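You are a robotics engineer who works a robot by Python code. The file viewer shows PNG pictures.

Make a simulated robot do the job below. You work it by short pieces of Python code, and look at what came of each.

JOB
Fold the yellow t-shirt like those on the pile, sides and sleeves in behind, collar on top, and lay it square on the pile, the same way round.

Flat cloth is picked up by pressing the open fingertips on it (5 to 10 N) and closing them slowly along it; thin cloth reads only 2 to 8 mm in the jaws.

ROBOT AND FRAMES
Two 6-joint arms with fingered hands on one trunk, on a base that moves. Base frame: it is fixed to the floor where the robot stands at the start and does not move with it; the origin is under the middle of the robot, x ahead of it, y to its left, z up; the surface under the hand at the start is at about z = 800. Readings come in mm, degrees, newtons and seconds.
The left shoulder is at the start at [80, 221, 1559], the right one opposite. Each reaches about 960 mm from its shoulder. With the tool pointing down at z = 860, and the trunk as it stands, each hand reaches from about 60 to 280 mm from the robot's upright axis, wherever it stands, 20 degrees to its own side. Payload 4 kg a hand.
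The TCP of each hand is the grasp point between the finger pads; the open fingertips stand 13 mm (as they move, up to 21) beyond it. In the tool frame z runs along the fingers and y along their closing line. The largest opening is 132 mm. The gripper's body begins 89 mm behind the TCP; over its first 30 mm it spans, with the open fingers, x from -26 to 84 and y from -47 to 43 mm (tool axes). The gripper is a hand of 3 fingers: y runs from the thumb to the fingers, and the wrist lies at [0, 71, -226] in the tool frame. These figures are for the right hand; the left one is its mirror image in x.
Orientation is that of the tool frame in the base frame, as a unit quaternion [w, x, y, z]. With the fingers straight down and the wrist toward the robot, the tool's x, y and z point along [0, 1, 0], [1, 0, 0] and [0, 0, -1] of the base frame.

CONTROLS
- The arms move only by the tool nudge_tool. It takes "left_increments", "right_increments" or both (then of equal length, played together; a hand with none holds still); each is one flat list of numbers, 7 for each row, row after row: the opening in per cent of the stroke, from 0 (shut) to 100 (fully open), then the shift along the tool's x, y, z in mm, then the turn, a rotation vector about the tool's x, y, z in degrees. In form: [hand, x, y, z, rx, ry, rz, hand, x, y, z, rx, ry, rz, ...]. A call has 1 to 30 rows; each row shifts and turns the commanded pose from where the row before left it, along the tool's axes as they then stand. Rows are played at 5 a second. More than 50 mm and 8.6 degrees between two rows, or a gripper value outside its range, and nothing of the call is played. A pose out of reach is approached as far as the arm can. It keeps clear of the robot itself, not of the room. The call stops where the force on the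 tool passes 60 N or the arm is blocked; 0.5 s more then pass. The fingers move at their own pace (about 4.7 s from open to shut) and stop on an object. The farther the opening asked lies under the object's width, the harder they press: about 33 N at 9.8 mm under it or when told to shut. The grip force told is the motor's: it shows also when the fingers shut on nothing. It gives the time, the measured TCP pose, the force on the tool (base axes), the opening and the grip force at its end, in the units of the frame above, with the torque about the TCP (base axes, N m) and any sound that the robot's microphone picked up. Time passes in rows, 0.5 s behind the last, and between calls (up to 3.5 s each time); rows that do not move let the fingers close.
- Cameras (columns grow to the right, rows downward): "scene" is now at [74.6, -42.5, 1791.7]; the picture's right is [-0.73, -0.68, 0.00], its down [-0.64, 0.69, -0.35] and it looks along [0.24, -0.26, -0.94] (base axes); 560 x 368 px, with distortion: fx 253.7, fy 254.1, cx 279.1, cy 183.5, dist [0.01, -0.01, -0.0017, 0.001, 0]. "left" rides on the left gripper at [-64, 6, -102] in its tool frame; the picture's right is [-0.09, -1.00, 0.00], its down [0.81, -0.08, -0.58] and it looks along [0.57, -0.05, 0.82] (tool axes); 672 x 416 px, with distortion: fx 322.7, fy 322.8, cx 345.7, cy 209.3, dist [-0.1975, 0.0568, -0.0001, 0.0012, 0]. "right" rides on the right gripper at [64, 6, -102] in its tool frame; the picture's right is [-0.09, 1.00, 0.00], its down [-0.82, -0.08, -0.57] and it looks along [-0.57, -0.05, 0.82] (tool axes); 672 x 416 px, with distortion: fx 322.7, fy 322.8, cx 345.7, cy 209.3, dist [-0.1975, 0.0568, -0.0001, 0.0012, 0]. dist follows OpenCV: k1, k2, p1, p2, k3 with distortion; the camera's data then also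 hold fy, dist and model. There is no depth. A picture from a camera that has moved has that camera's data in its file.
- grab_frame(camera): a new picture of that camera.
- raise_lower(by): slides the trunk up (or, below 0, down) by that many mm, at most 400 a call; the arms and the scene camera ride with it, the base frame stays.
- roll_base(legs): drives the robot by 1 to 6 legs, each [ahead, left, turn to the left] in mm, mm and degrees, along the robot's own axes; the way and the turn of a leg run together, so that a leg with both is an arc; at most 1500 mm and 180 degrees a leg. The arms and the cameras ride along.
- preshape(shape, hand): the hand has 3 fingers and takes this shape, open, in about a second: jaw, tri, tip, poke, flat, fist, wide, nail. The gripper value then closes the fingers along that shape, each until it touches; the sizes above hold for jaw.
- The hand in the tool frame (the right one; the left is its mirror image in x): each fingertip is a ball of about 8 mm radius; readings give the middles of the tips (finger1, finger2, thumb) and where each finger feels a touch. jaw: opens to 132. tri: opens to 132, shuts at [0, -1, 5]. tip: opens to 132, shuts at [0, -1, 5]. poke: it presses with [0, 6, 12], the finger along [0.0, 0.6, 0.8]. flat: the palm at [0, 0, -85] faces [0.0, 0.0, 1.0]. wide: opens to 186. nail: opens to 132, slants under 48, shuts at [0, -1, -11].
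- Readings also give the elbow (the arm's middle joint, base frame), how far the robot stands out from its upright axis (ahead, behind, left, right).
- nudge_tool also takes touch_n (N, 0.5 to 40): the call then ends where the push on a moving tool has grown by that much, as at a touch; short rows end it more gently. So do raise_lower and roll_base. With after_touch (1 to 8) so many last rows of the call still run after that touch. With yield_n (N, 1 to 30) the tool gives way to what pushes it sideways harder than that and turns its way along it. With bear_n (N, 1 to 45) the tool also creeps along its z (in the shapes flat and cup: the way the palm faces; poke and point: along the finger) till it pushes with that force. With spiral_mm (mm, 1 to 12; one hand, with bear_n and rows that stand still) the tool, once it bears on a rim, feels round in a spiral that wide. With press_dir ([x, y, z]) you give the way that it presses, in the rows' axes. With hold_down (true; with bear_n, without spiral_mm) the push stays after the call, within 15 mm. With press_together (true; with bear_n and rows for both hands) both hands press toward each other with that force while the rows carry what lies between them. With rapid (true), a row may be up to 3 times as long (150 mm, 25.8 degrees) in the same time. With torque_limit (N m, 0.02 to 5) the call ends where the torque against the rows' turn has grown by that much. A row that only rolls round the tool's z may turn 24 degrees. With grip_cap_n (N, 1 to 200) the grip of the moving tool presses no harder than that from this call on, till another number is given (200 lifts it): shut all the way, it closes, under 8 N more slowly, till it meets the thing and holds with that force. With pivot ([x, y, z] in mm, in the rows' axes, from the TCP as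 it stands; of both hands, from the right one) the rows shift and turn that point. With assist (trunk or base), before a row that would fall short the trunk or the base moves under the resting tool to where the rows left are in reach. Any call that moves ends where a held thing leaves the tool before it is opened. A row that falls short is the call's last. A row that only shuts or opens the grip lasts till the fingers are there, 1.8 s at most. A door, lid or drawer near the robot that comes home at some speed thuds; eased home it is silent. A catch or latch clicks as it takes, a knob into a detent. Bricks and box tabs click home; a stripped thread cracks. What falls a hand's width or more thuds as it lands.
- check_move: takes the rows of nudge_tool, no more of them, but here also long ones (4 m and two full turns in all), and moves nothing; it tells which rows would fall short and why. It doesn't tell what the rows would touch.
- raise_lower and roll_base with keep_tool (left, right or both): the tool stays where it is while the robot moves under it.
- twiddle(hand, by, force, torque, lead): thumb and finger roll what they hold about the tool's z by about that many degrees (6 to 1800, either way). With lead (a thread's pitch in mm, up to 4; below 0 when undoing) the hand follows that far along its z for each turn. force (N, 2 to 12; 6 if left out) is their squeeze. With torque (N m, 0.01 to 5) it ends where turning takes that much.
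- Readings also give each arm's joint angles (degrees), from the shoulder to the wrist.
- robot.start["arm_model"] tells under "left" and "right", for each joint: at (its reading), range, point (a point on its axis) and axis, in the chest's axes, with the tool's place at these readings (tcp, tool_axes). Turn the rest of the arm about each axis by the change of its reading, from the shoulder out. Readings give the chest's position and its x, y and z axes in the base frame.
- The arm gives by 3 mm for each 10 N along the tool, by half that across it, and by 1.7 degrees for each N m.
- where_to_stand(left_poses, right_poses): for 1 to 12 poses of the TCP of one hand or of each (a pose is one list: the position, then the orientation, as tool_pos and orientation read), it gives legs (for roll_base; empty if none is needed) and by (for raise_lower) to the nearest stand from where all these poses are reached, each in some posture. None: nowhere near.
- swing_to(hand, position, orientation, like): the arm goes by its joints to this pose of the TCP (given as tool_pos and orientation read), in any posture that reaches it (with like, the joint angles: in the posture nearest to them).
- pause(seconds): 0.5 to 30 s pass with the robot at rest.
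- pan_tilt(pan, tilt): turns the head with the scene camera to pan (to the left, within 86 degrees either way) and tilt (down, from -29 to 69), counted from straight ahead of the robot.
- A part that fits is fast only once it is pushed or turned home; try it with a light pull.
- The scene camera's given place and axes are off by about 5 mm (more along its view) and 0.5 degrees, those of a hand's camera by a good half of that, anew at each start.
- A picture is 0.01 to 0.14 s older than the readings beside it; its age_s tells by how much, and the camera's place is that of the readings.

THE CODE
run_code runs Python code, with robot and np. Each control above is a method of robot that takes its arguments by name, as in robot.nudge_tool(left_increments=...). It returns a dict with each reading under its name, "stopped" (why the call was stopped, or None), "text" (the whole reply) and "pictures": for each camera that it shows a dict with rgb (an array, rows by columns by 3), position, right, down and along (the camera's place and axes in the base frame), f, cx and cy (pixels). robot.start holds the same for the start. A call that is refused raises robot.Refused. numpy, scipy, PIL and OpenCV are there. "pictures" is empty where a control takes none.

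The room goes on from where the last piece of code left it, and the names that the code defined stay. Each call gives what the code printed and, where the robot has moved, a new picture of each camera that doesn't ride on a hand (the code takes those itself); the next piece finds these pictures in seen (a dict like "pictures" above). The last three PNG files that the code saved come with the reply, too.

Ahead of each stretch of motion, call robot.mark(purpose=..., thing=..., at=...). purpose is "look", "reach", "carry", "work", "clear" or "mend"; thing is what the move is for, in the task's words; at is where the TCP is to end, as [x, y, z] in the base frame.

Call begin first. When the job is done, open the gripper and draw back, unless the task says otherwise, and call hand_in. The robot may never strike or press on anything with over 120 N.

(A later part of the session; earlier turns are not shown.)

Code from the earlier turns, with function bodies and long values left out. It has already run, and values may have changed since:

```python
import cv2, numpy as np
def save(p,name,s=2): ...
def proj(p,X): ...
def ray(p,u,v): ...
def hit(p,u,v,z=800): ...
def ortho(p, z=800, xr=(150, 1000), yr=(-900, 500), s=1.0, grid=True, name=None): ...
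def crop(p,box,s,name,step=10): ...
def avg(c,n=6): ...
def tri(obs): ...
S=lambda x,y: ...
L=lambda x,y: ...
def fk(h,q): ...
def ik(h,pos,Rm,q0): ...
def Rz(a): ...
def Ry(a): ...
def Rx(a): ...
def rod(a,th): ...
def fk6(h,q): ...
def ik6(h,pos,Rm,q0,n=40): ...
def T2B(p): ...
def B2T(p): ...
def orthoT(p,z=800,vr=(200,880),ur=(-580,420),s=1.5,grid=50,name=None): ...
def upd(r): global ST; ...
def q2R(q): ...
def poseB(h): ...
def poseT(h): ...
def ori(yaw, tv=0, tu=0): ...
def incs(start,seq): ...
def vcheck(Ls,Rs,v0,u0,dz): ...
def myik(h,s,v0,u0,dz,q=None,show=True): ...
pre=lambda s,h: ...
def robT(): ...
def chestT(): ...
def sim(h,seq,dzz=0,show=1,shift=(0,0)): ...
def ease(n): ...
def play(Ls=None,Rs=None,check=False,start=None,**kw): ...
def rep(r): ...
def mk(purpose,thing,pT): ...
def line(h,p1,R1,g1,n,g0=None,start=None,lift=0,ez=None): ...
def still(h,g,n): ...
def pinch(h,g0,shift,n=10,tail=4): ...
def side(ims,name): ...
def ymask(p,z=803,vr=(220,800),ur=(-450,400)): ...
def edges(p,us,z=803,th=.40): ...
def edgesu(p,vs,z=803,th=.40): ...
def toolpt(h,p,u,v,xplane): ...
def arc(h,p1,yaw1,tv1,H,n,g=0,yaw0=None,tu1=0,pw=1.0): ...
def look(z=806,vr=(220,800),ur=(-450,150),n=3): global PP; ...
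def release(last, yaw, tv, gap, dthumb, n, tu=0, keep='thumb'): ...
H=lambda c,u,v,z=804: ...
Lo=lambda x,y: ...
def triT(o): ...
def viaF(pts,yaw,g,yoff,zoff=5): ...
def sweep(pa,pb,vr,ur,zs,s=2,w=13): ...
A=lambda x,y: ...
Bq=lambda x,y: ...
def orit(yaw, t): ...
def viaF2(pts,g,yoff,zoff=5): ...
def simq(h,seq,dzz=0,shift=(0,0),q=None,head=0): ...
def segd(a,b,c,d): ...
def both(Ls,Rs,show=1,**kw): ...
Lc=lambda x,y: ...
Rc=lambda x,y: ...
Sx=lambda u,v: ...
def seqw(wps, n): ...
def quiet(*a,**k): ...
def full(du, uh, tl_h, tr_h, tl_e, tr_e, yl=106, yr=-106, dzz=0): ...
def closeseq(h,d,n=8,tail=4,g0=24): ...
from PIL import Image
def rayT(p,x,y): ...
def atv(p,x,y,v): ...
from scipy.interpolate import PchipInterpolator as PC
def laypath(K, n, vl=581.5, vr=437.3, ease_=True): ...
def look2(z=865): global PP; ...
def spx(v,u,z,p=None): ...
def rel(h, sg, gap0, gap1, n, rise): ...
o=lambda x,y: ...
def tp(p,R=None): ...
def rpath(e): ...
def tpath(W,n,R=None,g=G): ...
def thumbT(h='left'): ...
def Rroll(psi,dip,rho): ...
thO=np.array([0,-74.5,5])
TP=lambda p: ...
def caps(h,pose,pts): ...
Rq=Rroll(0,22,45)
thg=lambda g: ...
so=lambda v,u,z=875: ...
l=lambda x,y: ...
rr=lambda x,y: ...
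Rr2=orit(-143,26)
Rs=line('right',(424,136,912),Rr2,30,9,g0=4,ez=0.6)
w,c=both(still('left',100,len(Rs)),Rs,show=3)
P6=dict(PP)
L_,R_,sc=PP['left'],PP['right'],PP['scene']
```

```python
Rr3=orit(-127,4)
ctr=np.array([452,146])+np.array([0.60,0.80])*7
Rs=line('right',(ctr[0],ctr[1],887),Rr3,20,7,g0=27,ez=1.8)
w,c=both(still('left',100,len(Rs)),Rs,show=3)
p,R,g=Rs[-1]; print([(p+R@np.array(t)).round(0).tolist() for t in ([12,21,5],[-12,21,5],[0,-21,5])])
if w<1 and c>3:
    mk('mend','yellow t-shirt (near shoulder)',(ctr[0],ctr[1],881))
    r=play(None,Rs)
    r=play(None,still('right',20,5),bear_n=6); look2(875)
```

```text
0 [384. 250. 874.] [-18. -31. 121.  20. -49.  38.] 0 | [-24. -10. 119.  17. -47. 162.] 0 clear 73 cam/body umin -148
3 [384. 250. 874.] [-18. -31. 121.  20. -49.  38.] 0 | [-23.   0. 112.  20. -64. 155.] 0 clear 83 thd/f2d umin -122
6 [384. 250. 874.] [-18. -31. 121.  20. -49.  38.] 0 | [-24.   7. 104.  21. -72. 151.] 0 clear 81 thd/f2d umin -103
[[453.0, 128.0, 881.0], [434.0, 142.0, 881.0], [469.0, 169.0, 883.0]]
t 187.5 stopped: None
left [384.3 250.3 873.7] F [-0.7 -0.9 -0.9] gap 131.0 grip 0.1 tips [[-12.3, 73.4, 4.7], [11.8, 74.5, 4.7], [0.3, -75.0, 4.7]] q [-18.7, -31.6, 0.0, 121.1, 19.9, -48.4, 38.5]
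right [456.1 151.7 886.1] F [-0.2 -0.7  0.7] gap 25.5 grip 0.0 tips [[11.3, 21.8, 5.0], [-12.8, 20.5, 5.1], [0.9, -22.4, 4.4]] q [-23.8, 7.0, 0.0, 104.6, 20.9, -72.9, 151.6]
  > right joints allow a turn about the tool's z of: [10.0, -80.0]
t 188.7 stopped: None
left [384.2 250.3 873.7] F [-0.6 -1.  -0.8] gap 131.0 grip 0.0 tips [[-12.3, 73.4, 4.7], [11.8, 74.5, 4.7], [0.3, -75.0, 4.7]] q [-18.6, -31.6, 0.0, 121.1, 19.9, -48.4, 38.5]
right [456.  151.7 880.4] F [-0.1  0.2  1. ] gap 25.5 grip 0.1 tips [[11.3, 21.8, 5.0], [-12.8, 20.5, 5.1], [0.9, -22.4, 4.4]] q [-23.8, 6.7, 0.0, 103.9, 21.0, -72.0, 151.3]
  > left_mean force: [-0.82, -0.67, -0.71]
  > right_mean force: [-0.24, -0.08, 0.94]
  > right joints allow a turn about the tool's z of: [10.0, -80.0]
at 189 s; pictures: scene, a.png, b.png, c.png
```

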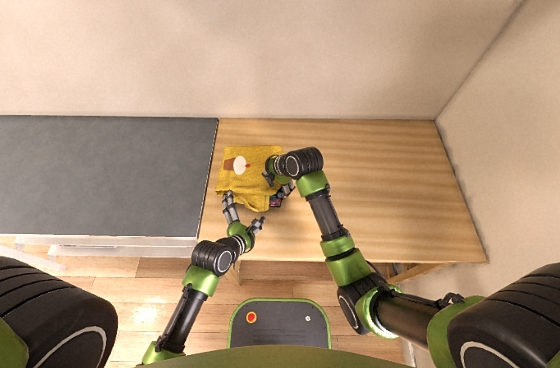

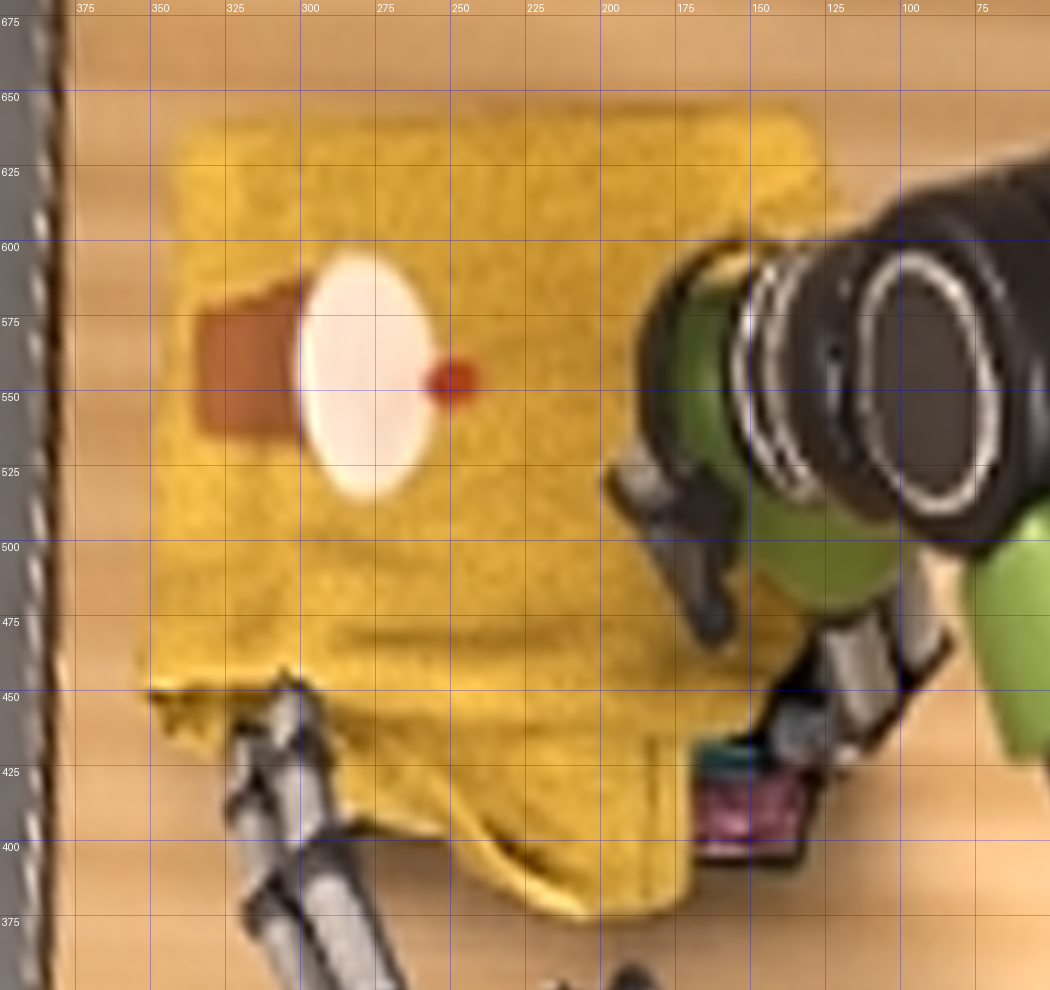

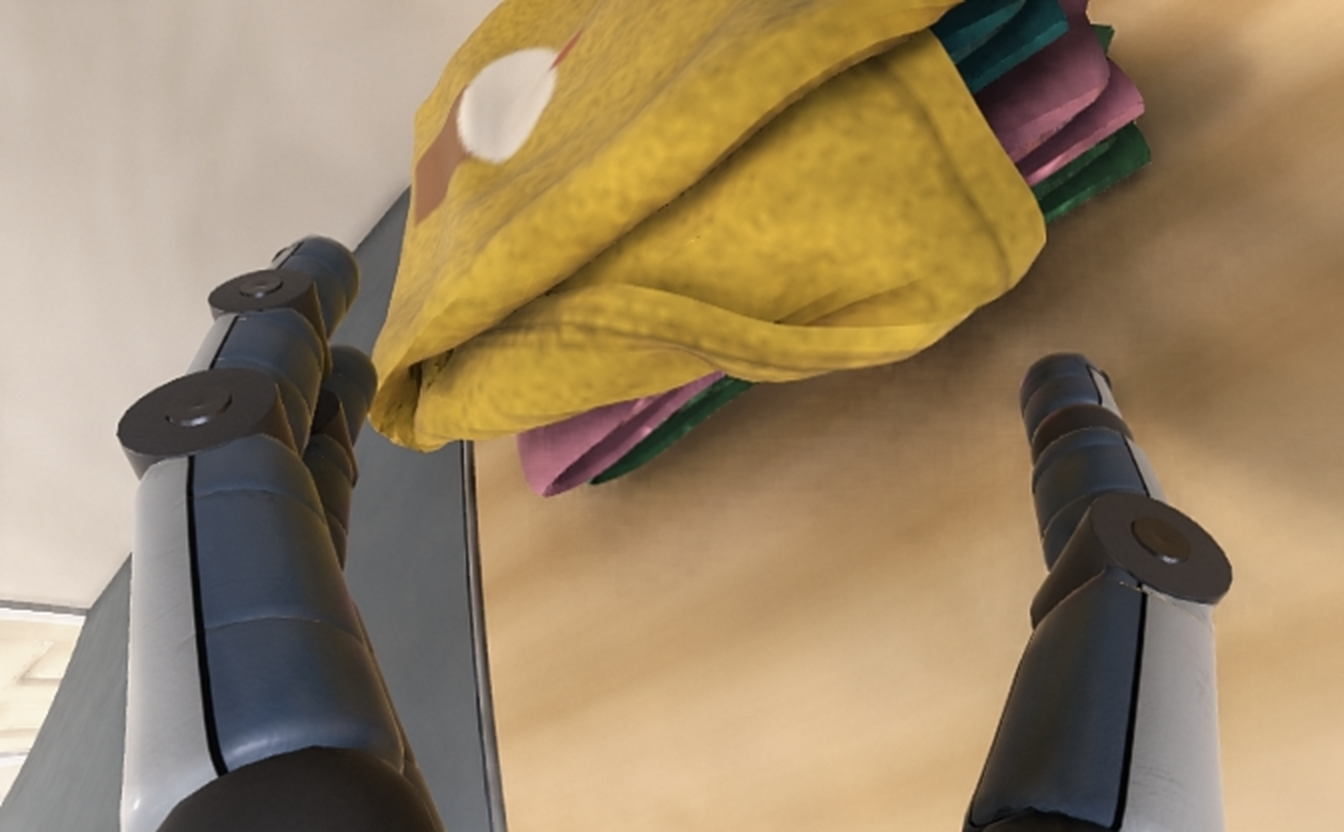

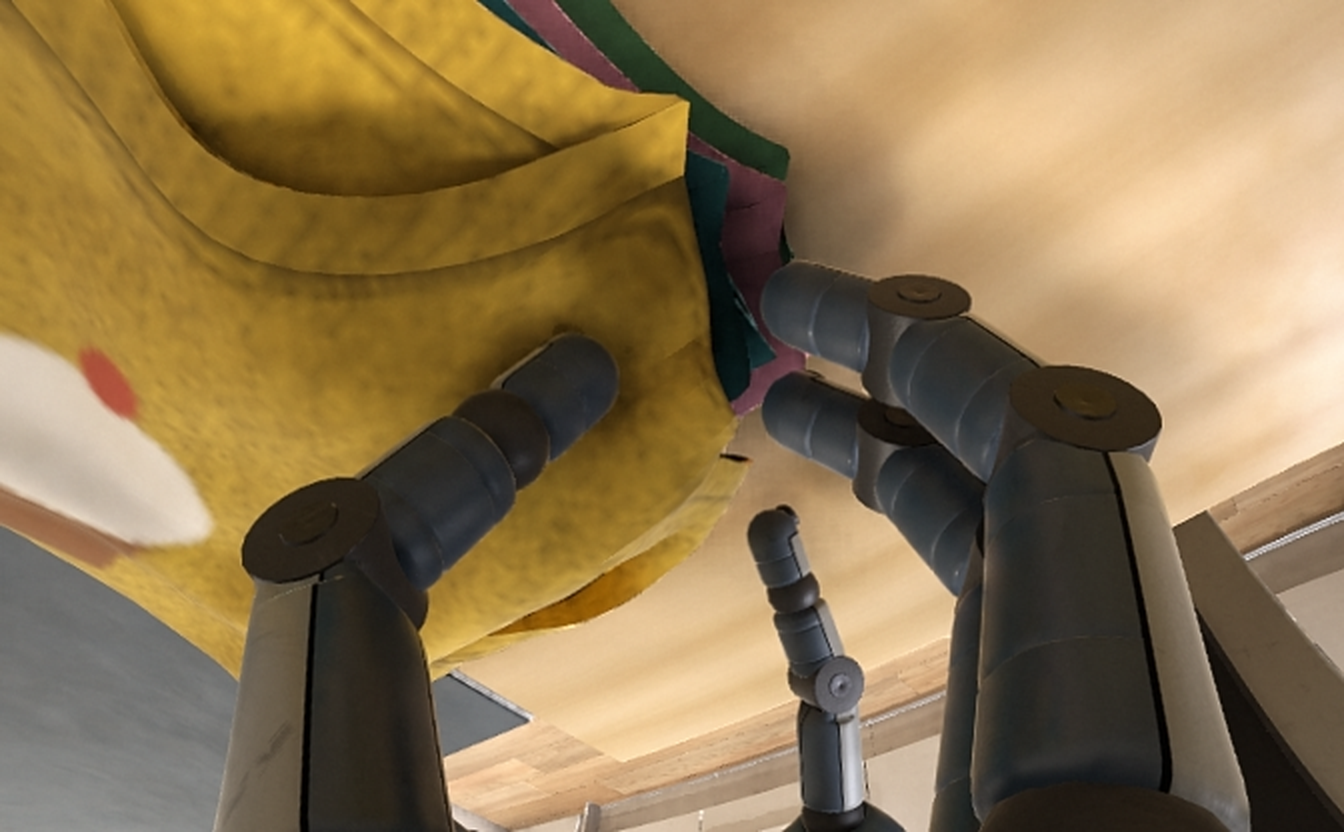

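```python
Rs=still('right',20,4)+pinch('right',20,0,n=8,tail=4)
r=play(None,Rs,bear_n=5); look2(875)
```

```text
t 194.7 stopped: None
left [384.  250.4 873.8] F [-0.7 -0.8 -0.7] gap 131.0 grip 0.0 tips [[-12.3, 73.4, 4.7], [11.8, 74.5, 4.7], [0.3, -75.0, 4.7]] q [-18.6, -31.6, 0.0, 121.1, 19.9, -48.4, 38.5]
right [457.  153.1 875.3] F [0.4 0.7 3.9] gap 1.0 grip 16.8 tips [[12.3, 3.1, 2.2], [-11.5, 3.5, 1.8], [0.7, -3.4, 0.7]] q [-23.9, 6.6, 0.0, 103.1, 21.1, -70.9, 150.9]
  > left_mean force: [-0.81, -0.67, -0.7]
  > right_mean force: [0.04, 0.12, 3.68]
  > right joints allow a turn about the tool's z of: [10.0, -80.0]
at 195 s; pictures: scene, a.png, b.png, c.png
```

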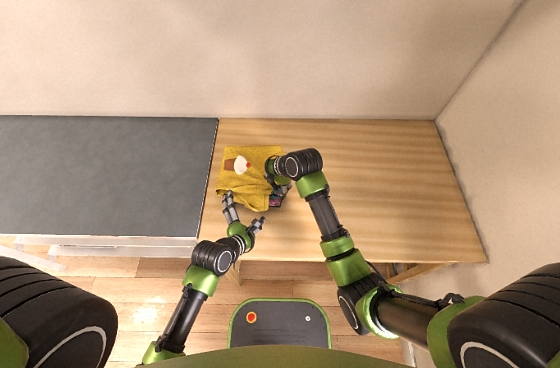

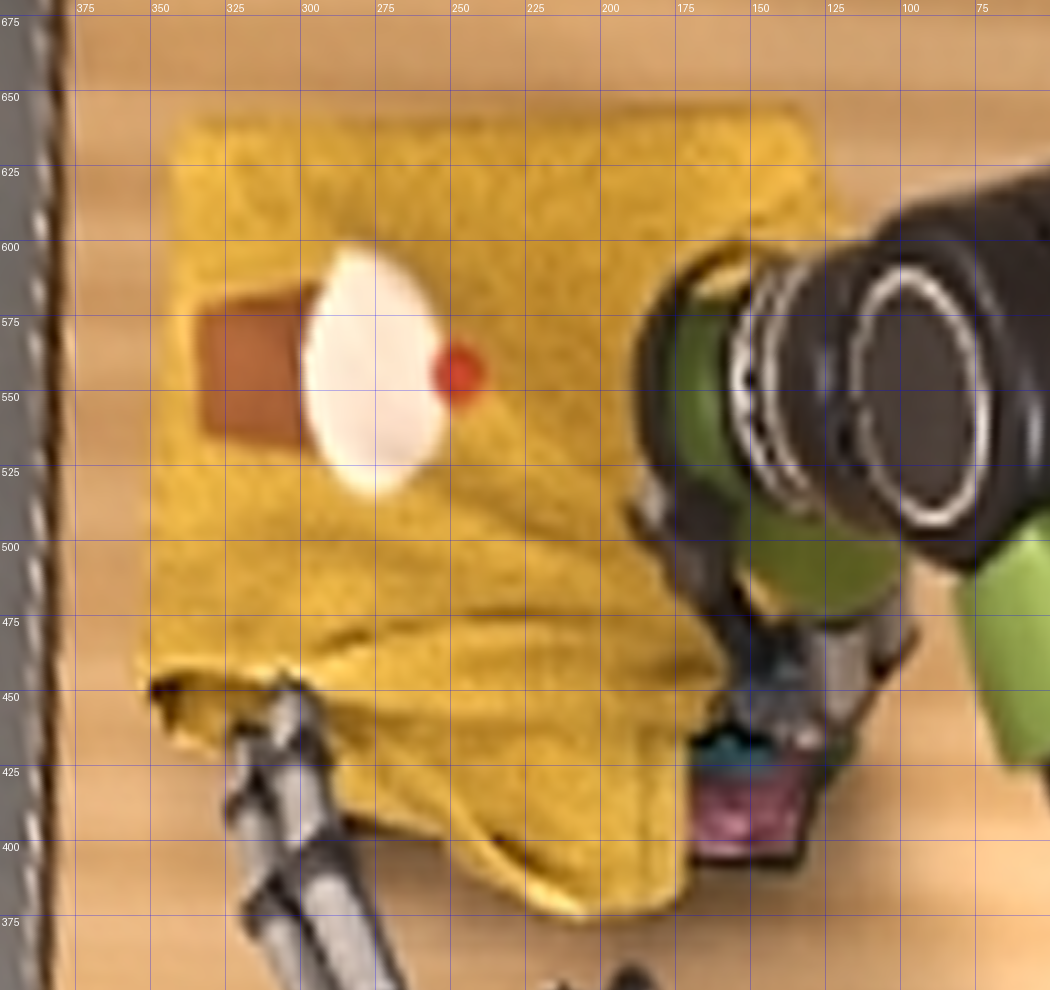

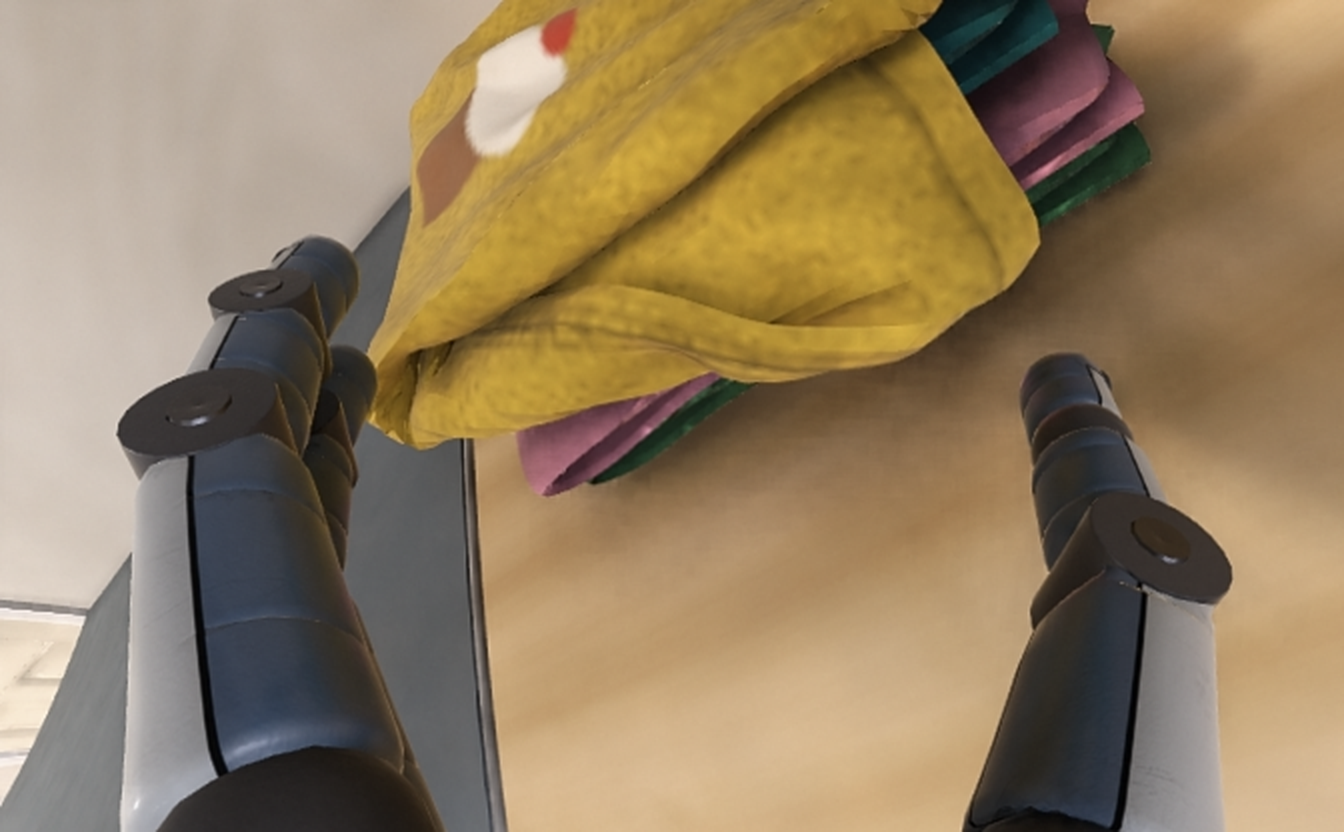

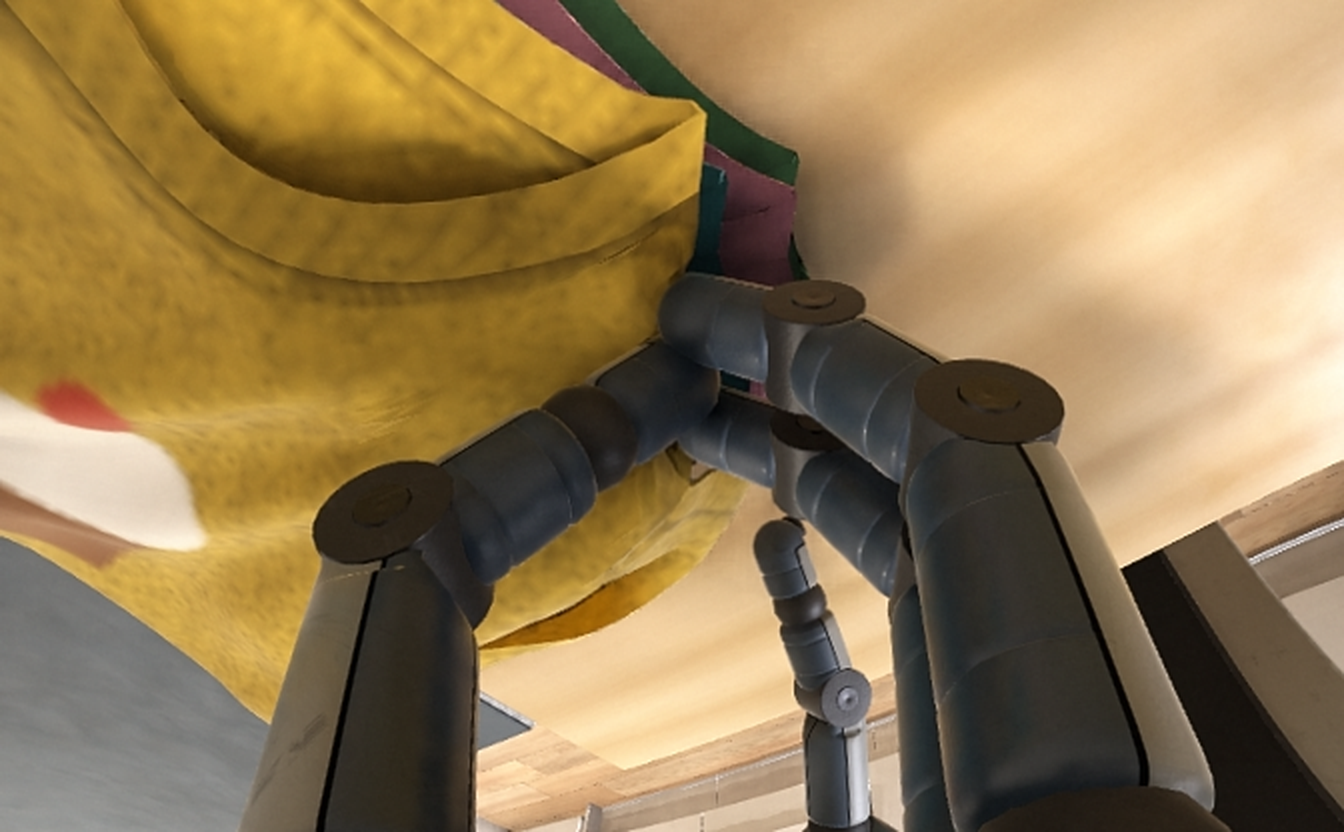

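```python
Rr4=orit(-110,50)
p0,Ra=poseT('right')
Rs=line('right',p0+[0,-2,18],Ra,4,3)
Rs+=line('right',(447,100,897),Rr4,30,12,g0=4,start=Rs[-1][:2],lift=4)
Rs+=[Rs[-1]]*5
def tq(W,n,R=None):
    R=Rq if R is None else R
    W=np.array(W,float); s=np.r_[0,np.cumsum(np.linalg.norm(np.diff(W,axis=0),axis=1))]; f=PC(s/s[-1],W)
    return [(f(min(1,e))-R@thO,R,100) for e in ease(n)]
Ls=still('left',100,3)+tq([thumbT(),(385,190,818),(401,188,825),(405,188,842),(412,188,861),(420,188,881),(425,188,898)],17)
w,c=both(Ls,Rs,show=4); print(w,c)
I=np.array(incs(poseT('right'),Rs)).reshape(-1,7); print(np.linalg.norm(I[:,4:],axis=1).max())
p,R,g=Rs[-1]; print([(p+R@np.array(t)).round(0).tolist() for t in ([12,28,5],[-12,28,5],[0,-28,5])])
if w<1 and c>3:
    mk('mend','yellow t-shirt (hem corner)',Ls[-1][0])
    r=play(Ls,Rs); print(thumbT()); look2(885)
```

```text
0 [384. 250. 874.] [-18. -31. 121.  20. -49.  38.] 0 | [-24.   7. 103.  21. -72. 151.] 0 clear 78 thd/f2d umin -102
4 [390. 247. 870.] [-19. -30. 119.  20. -49.  39.] 0 | [-21.   5. 106.  27. -71. 147.] 0 clear 85 thd/f2d umin -111
8 [414. 241. 874.] [-18. -26. 118.  20. -51.  40.] 0 | [-10.  -2. 108.  54. -65. 124.] 0 clear 79 thd/f2d umin -133
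12 [426. 241. 909.] [-17. -24. 123.  19. -57.  41.] 0 | [  1.  -5. 101.  83. -70.  98.] 0 clear 73 thd/thd umin -153
16 [437. 241. 937.] [-16. -22. 126.  19. -63.  42.] 0 | [  3.  -5.  97.  89. -73.  93.] 0 clear 58 thd/thd umin -167
19 [440. 241. 949.] [-16. -21. 127.  18. -65.  43.] 0 | [  3.  -5.  97.  89. -73.  93.] 0 clear 54 thd/thd umin -167
0.19788055000731145 53.87798748425374
6.0180643359790915
[[453.0, 83.0, 872.0], [431.0, 91.0, 872.0], [454.0, 121.0, 915.0]]
t 199.3 stopped: None
left [440.7 240.4 948.4] F [ 0.2 -1.1 -1.5] gap 131.0 grip 0.1 tips [[-12.3, 73.4, 4.7], [11.8, 74.5, 4.7], [0.3, -75.0, 4.7]] q [-16.6, -22.0, 0.0, 127.8, 18.1, -64.4, 43.2]
right [446.4  98.7 895.6] F [-0.4 -0.3  0.7] gap 38.5 grip 0.2 tips [[11.9, 27.8, 4.7], [-12.1, 27.6, 5.6], [-0.5, -29.2, 3.4]] q [3.5, -5.4, 0.0, 98.3, 89.2, -73.3, 92.8]
  > left joints allow a turn about the tool's z of: [250.0, -80.0]
  > right joints allow a turn about the tool's z of: [60.0, -70.0]
[425.43802577 187.48814896 897.26624266]
at 199 s; pictures: scene, a.png, b.png, c.png
```

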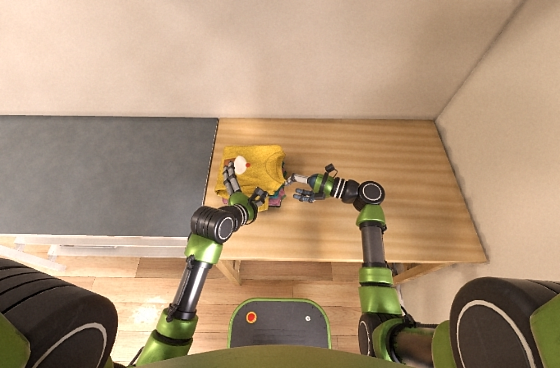

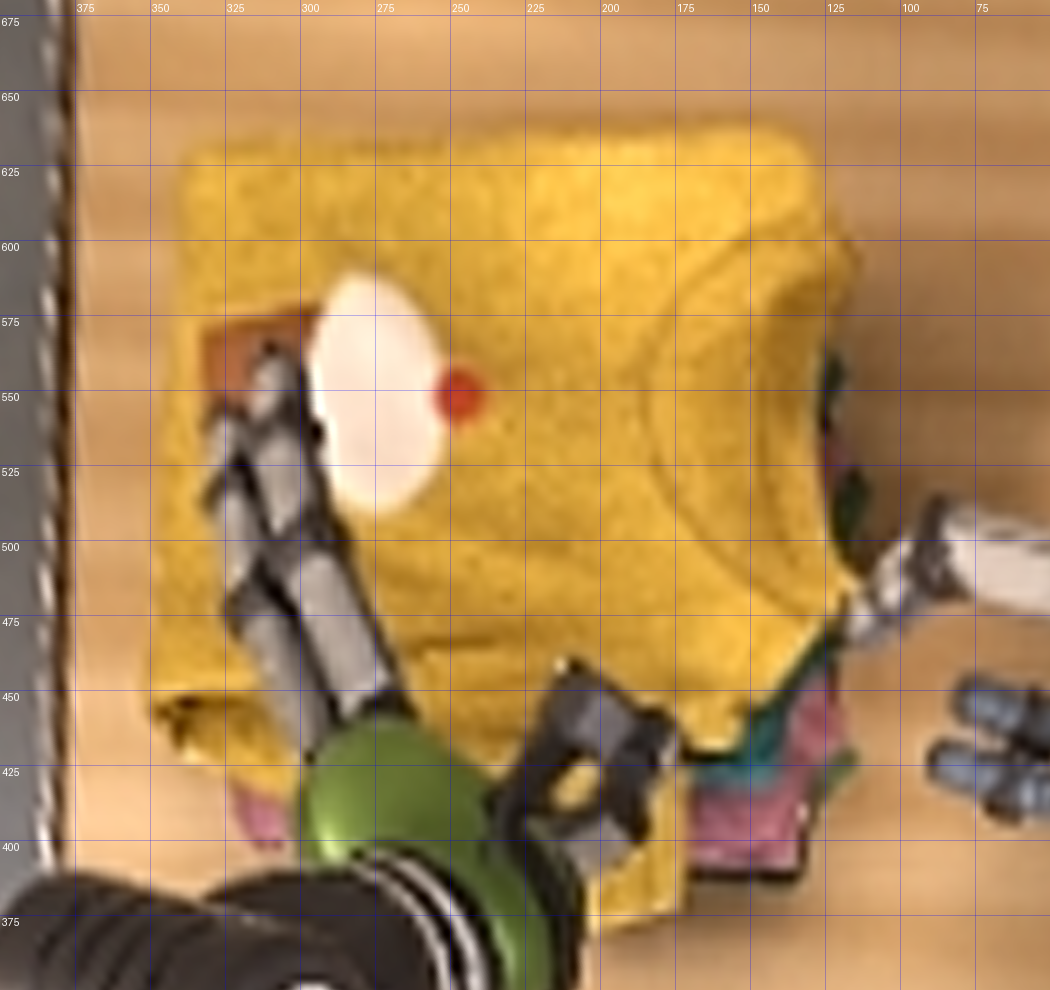

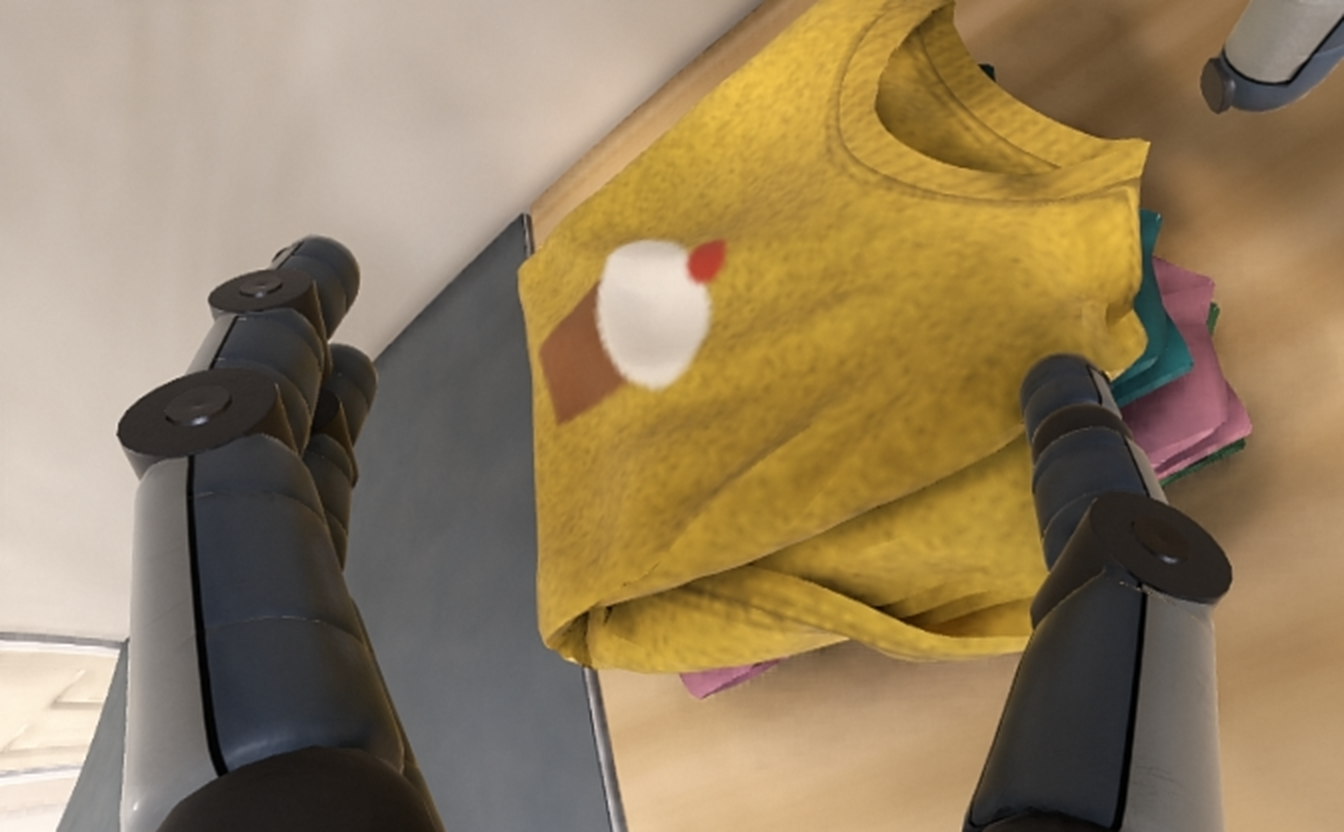

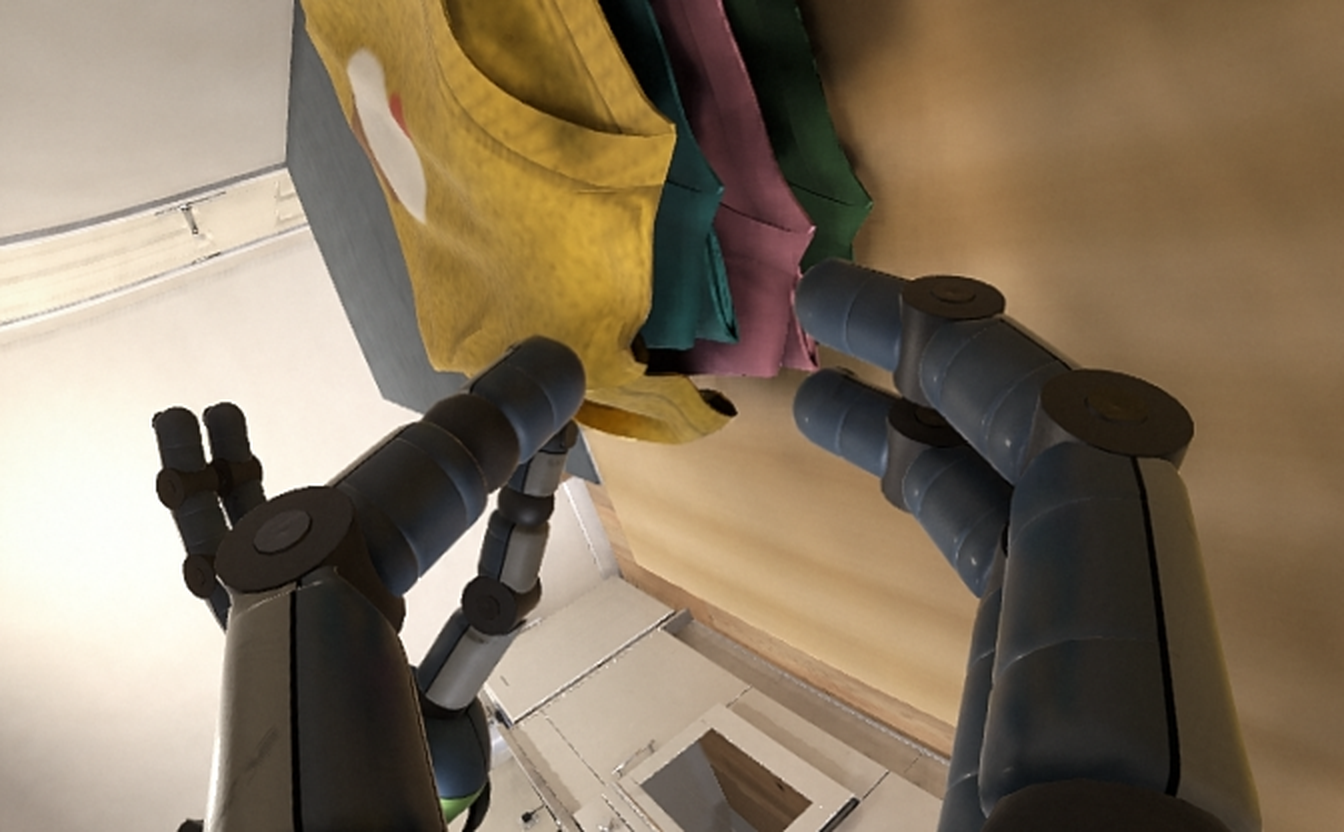

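```python
P7=dict(PP); L_,R_,sc=PP['left'],PP['right'],PP['scene']
def best(c1,pts1,c2,curve):
    curve=np.array(curve,float); t=np.linspace(0,len(curve)-1,60); C=np.c_[[np.interp(t,range(len(curve)),curve[:,k]) for k in (0,1)]].T
    for q1 in pts1:
        res=[triT([(c1,q1[0]/2,q1[1]/2),(c2,x/2,y/2)]) for x,y in C]
        i=int(np.argmin([e.sum() for X,e in res])); print(q1,res[i],C[i].round(0))
# seam edge seen by the left camera before (P6) and by the right camera before
best(P6['left'],[(1044,240),(1010,290),(965,315),(900,325),(800,325),(720,305),(630,287)],P6['right'],[(799,376),(790,410),(765,455),(720,497),(680,515),(630,521),(585,524),(560,527)])
print('now corner',triT([rr(737,413),so(376,172,885)]))
print('shoulder',triT([rr(645,370),l(1147,343)]),'tip',triT([rr(676,127),l(1149,142)]),'seam',triT([rr(668,183),l(1141,185)]))
print('teal',triT([rr(737,342),l(1192,368)]),'pink',triT([rr(817,369),l(1251,430)]),'teal tip',triT([rr(723,188),l(1160,211)]))
print('dot',triT([rr(398,112),l(706,262),so(548,247,885)]))
```

```text
(1044, 240) (array([399.4, 177.4, 829.9]), array([0.9, 0.9])) [799. 376.]
(1010, 290) (array([396.4, 188.9, 823.8]), array([0., 0.])) [795. 392.]
(965, 315) (array([391.6, 201.3, 832.7]), array([0.1, 0.1])) [776. 434.]
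(900, 325) (array([391.1, 213.8, 843.1]), array([0.3, 0.3])) [748. 471.]
(800, 325) (array([396.1, 230.6, 856.2]), array([0., 0.])) [698. 507.]
(720, 305) (array([406.6, 242.3, 864.8]), array([0.2, 0.2])) [649. 519.]
(630, 287) (array([422.2, 258.4, 872.3]), array([0.3, 0.3])) [588. 524.]
now corner (array([401.7, 176.1, 832.4]), array([2.4, 2.4]))
shoulder (array([436.7, 156.7, 873. ]), array([0.7, 0.7])) tip (array([492.3, 115.9, 868. ]), array([1.2, 1.2])) seam (array([481.8, 126.6, 866.9]), array([1.2, 1.2]))
teal (array([435. , 145.2, 847.9]), array([0.9, 0.9])) pink (array([418.1, 138. , 827.3]), array([1., 1.])) teal tip (array([477.7, 123.3, 855. ]), array([0.3, 0.3]))
dot (array([545. , 248.9, 886.1]), array([0.4, 2.7, 2.8]))
at 199 s; pictures: none, as the robot has not moved
```

```python
Ls=tq([thumbT(),(396,222,888),(376,246,845),(382,247,826),(400,243,825),(405,228,832),(408,214,848),(417,207,866),(422,204,882)],24)
w,c=quiet(Ls,still('right',30,len(Ls))); print(w,c)
if w<1 and c>3:
    mk('mend','yellow t-shirt (hem corner)',Ls[-1][0])
    r=play(Ls,None); print(thumbT()); look2(885)
```

```text
0.19499234227513665 58.95985124361323
t 204.6 stopped: None
left [436.8 256.8 932.7] F [-0.3 -1.2 -1.3] gap 131.0 grip 0.1 tips [[-12.3, 73.4, 4.7], [11.8, 74.5, 4.7], [0.3, -75.0, 4.7]] q [-12.4, -23.6, 0.0, 126.3, 21.9, -63.1, 37.3]
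right [446.3  98.8 895.6] F [-0.6 -0.6  0.7] gap 38.5 grip 0.0 tips [[11.9, 27.8, 4.7], [-12.1, 27.6, 5.6], [-0.5, -29.2, 3.4]] q [3.5, -5.5, 0.0, 98.3, 89.2, -73.3, 92.8]
  > left joints allow a turn about the tool's z of: [240.0, -80.0]
[420.95387922 204.17476439 881.49008331]
at 205 s; pictures: scene, a.png, b.png, c.png
```

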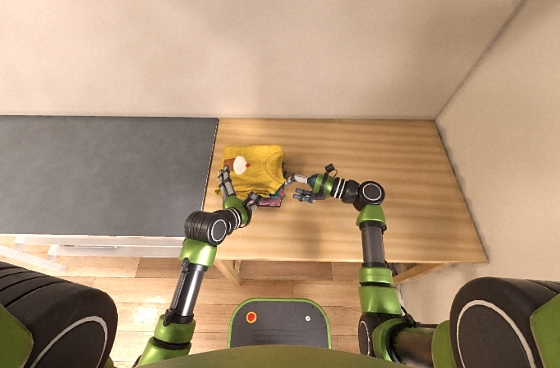

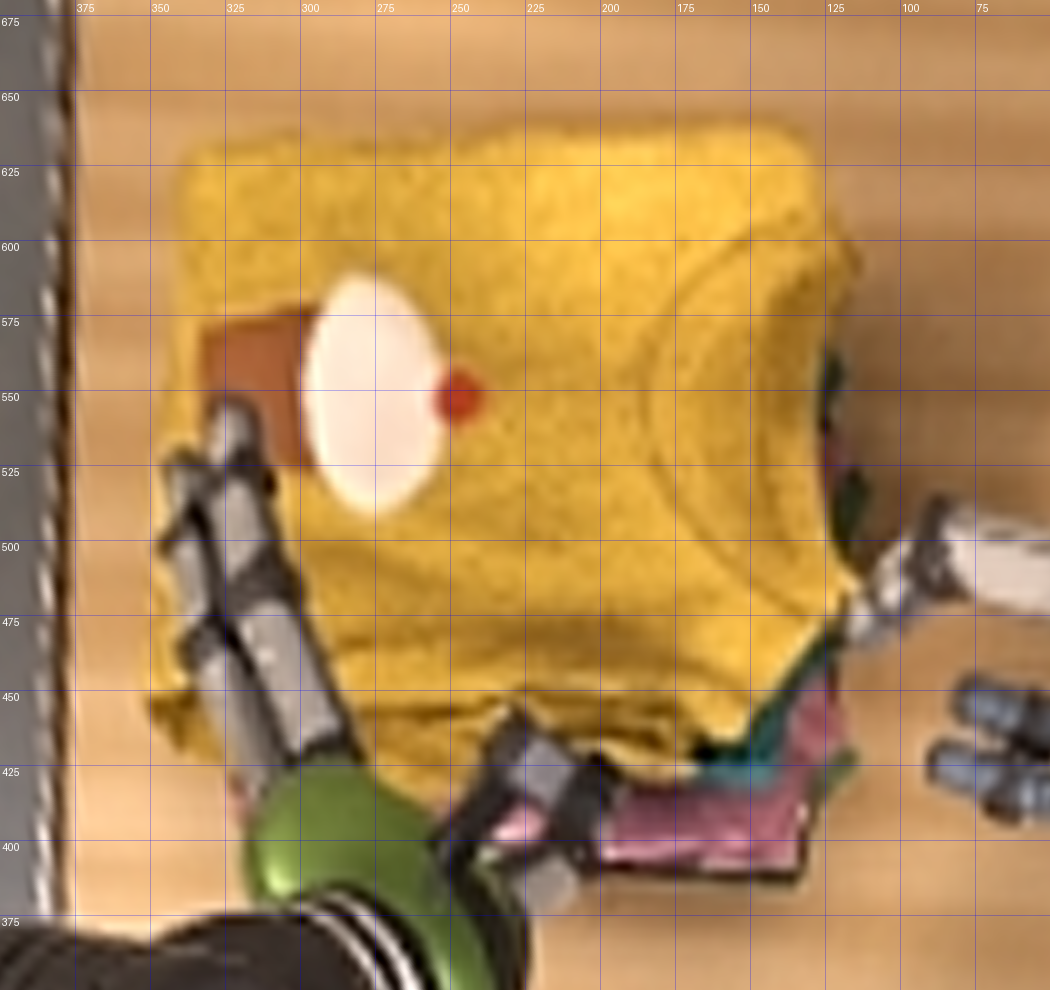

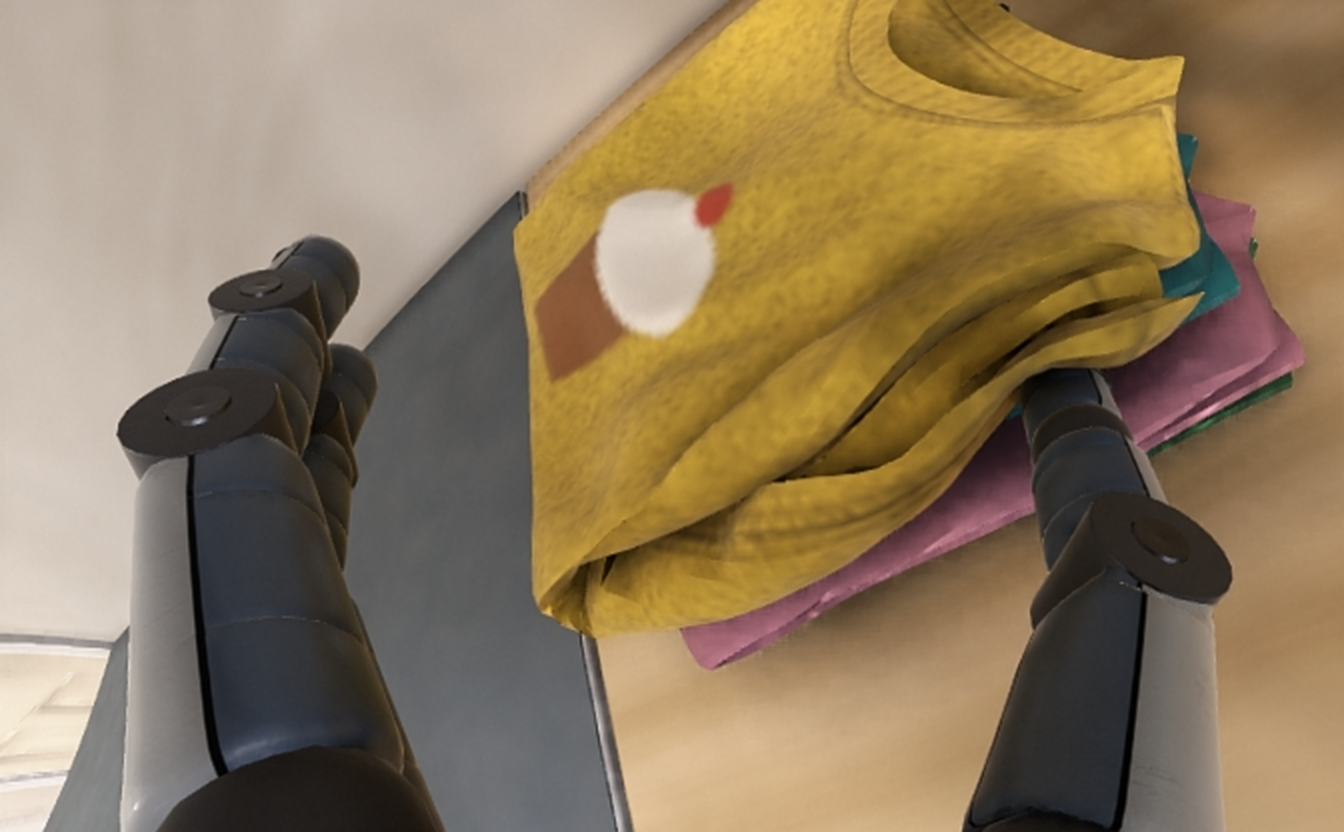

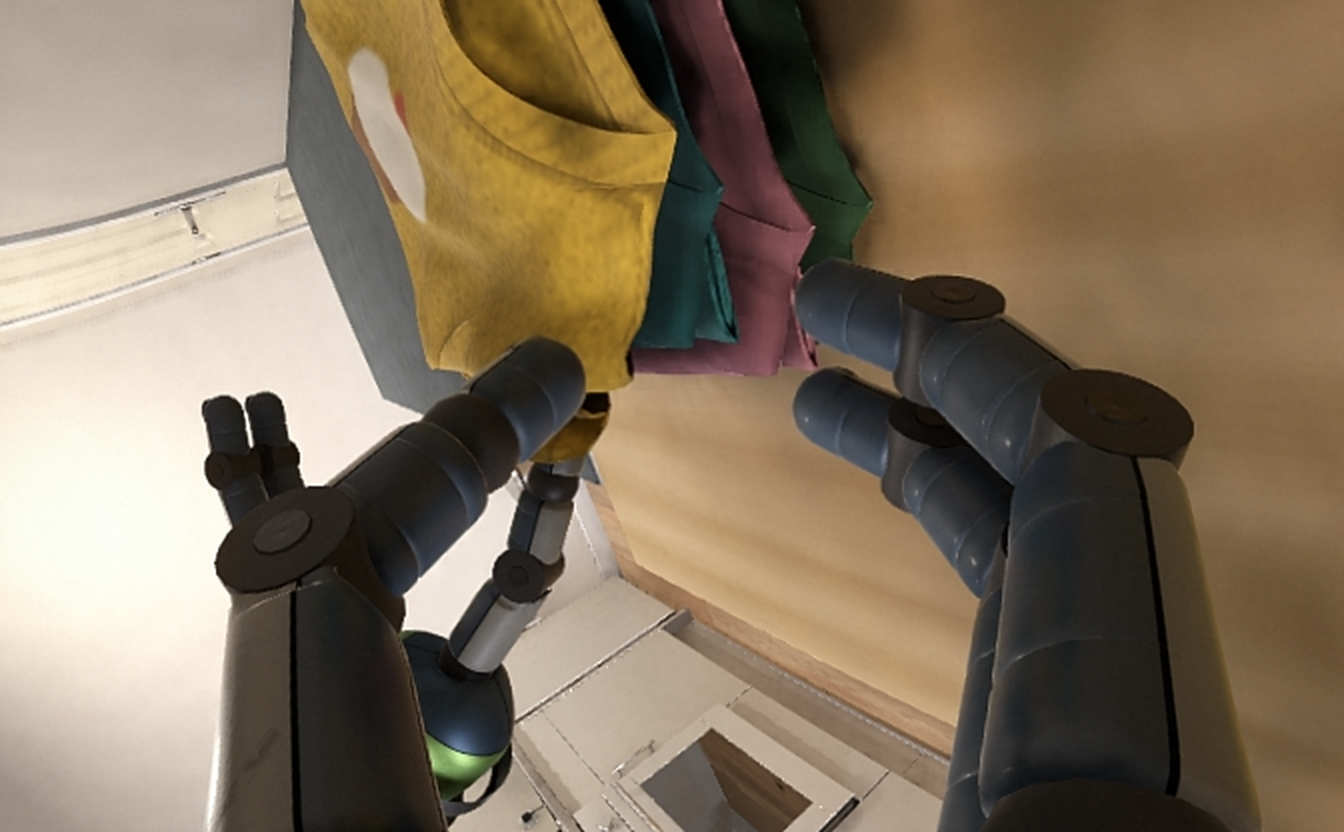

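```python
P8={c:avg(c,6) for c in ['scene','left','right']}; L_,R_,sc=P8['left'],P8['right'],P8['scene']
Image.fromarray(L_['rgb'][90:300,360:640]).resize((1400,1050),Image.LANCZOS).save('b.png')
Image.fromarray(R_['rgb'][140:260,240:380]).resize((1120,960),Image.LANCZOS).save('c.png')
print('corner',triT([l(1203,293),so(424,166,885)]),triT([l(1203,293),rr(610,402)]))
print('shoulder',triT([l(1196,252),rr(629,385)]),triT([l(1196,252),so(433,155,885)]))
print(B2T(L_['position']),B2T(R_['position']))
for nm,(x,y) in {'seam@thumb':(1050,330),'seam b':(960,395),'seam c':(880,465),'chest edge a':(1100,245),'chest edge b':(1000,280),'chest c':(900,345),'hump':(1100,268),'hump2':(1000,305)}.items():
    print(nm,[H('left',x,y,z).round(0).tolist() for z in (880,890,900)])
```

```text
corner (array([421.7, 166. , 887.1]), array([1.1, 1.1])) (array([427.2, 165.1, 881.3]), array([4., 4.]))
shoulder (array([434.3, 158. , 878.6]), array([0.8, 0.8])) (array([437.8, 155.3, 873.3]), array([1.2, 1.2]))
[ 359.99637712  216.24712359 1016.9       ] [4.76806158e+02 2.17669550e-01 9.57200000e+02]
seam@thumb [[436.0, 193.0, 880.0], [431.0, 195.0, 890.0], [425.0, 197.0, 900.0]]
seam b [[434.0, 218.0, 880.0], [429.0, 218.0, 890.0], [424.0, 218.0, 900.0]]
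seam c [[430.0, 242.0, 880.0], [424.0, 240.0, 890.0], [420.0, 238.0, 900.0]]
chest edge a [[448.0, 172.0, 880.0], [441.0, 175.0, 890.0], [435.0, 179.0, 900.0]]
chest edge b [[455.0, 195.0, 880.0], [448.0, 197.0, 890.0], [441.0, 198.0, 900.0]]
chest c [[455.0, 224.0, 880.0], [448.0, 223.0, 890.0], [441.0, 223.0, 900.0]]
hump [[443.0, 176.0, 880.0], [437.0, 179.0, 890.0], [430.0, 182.0, 900.0]]
hump2 [[449.0, 199.0, 880.0], [443.0, 200.0, 890.0], [436.0, 201.0, 900.0]]
at 205 s; pictures: b.png, c.png
```

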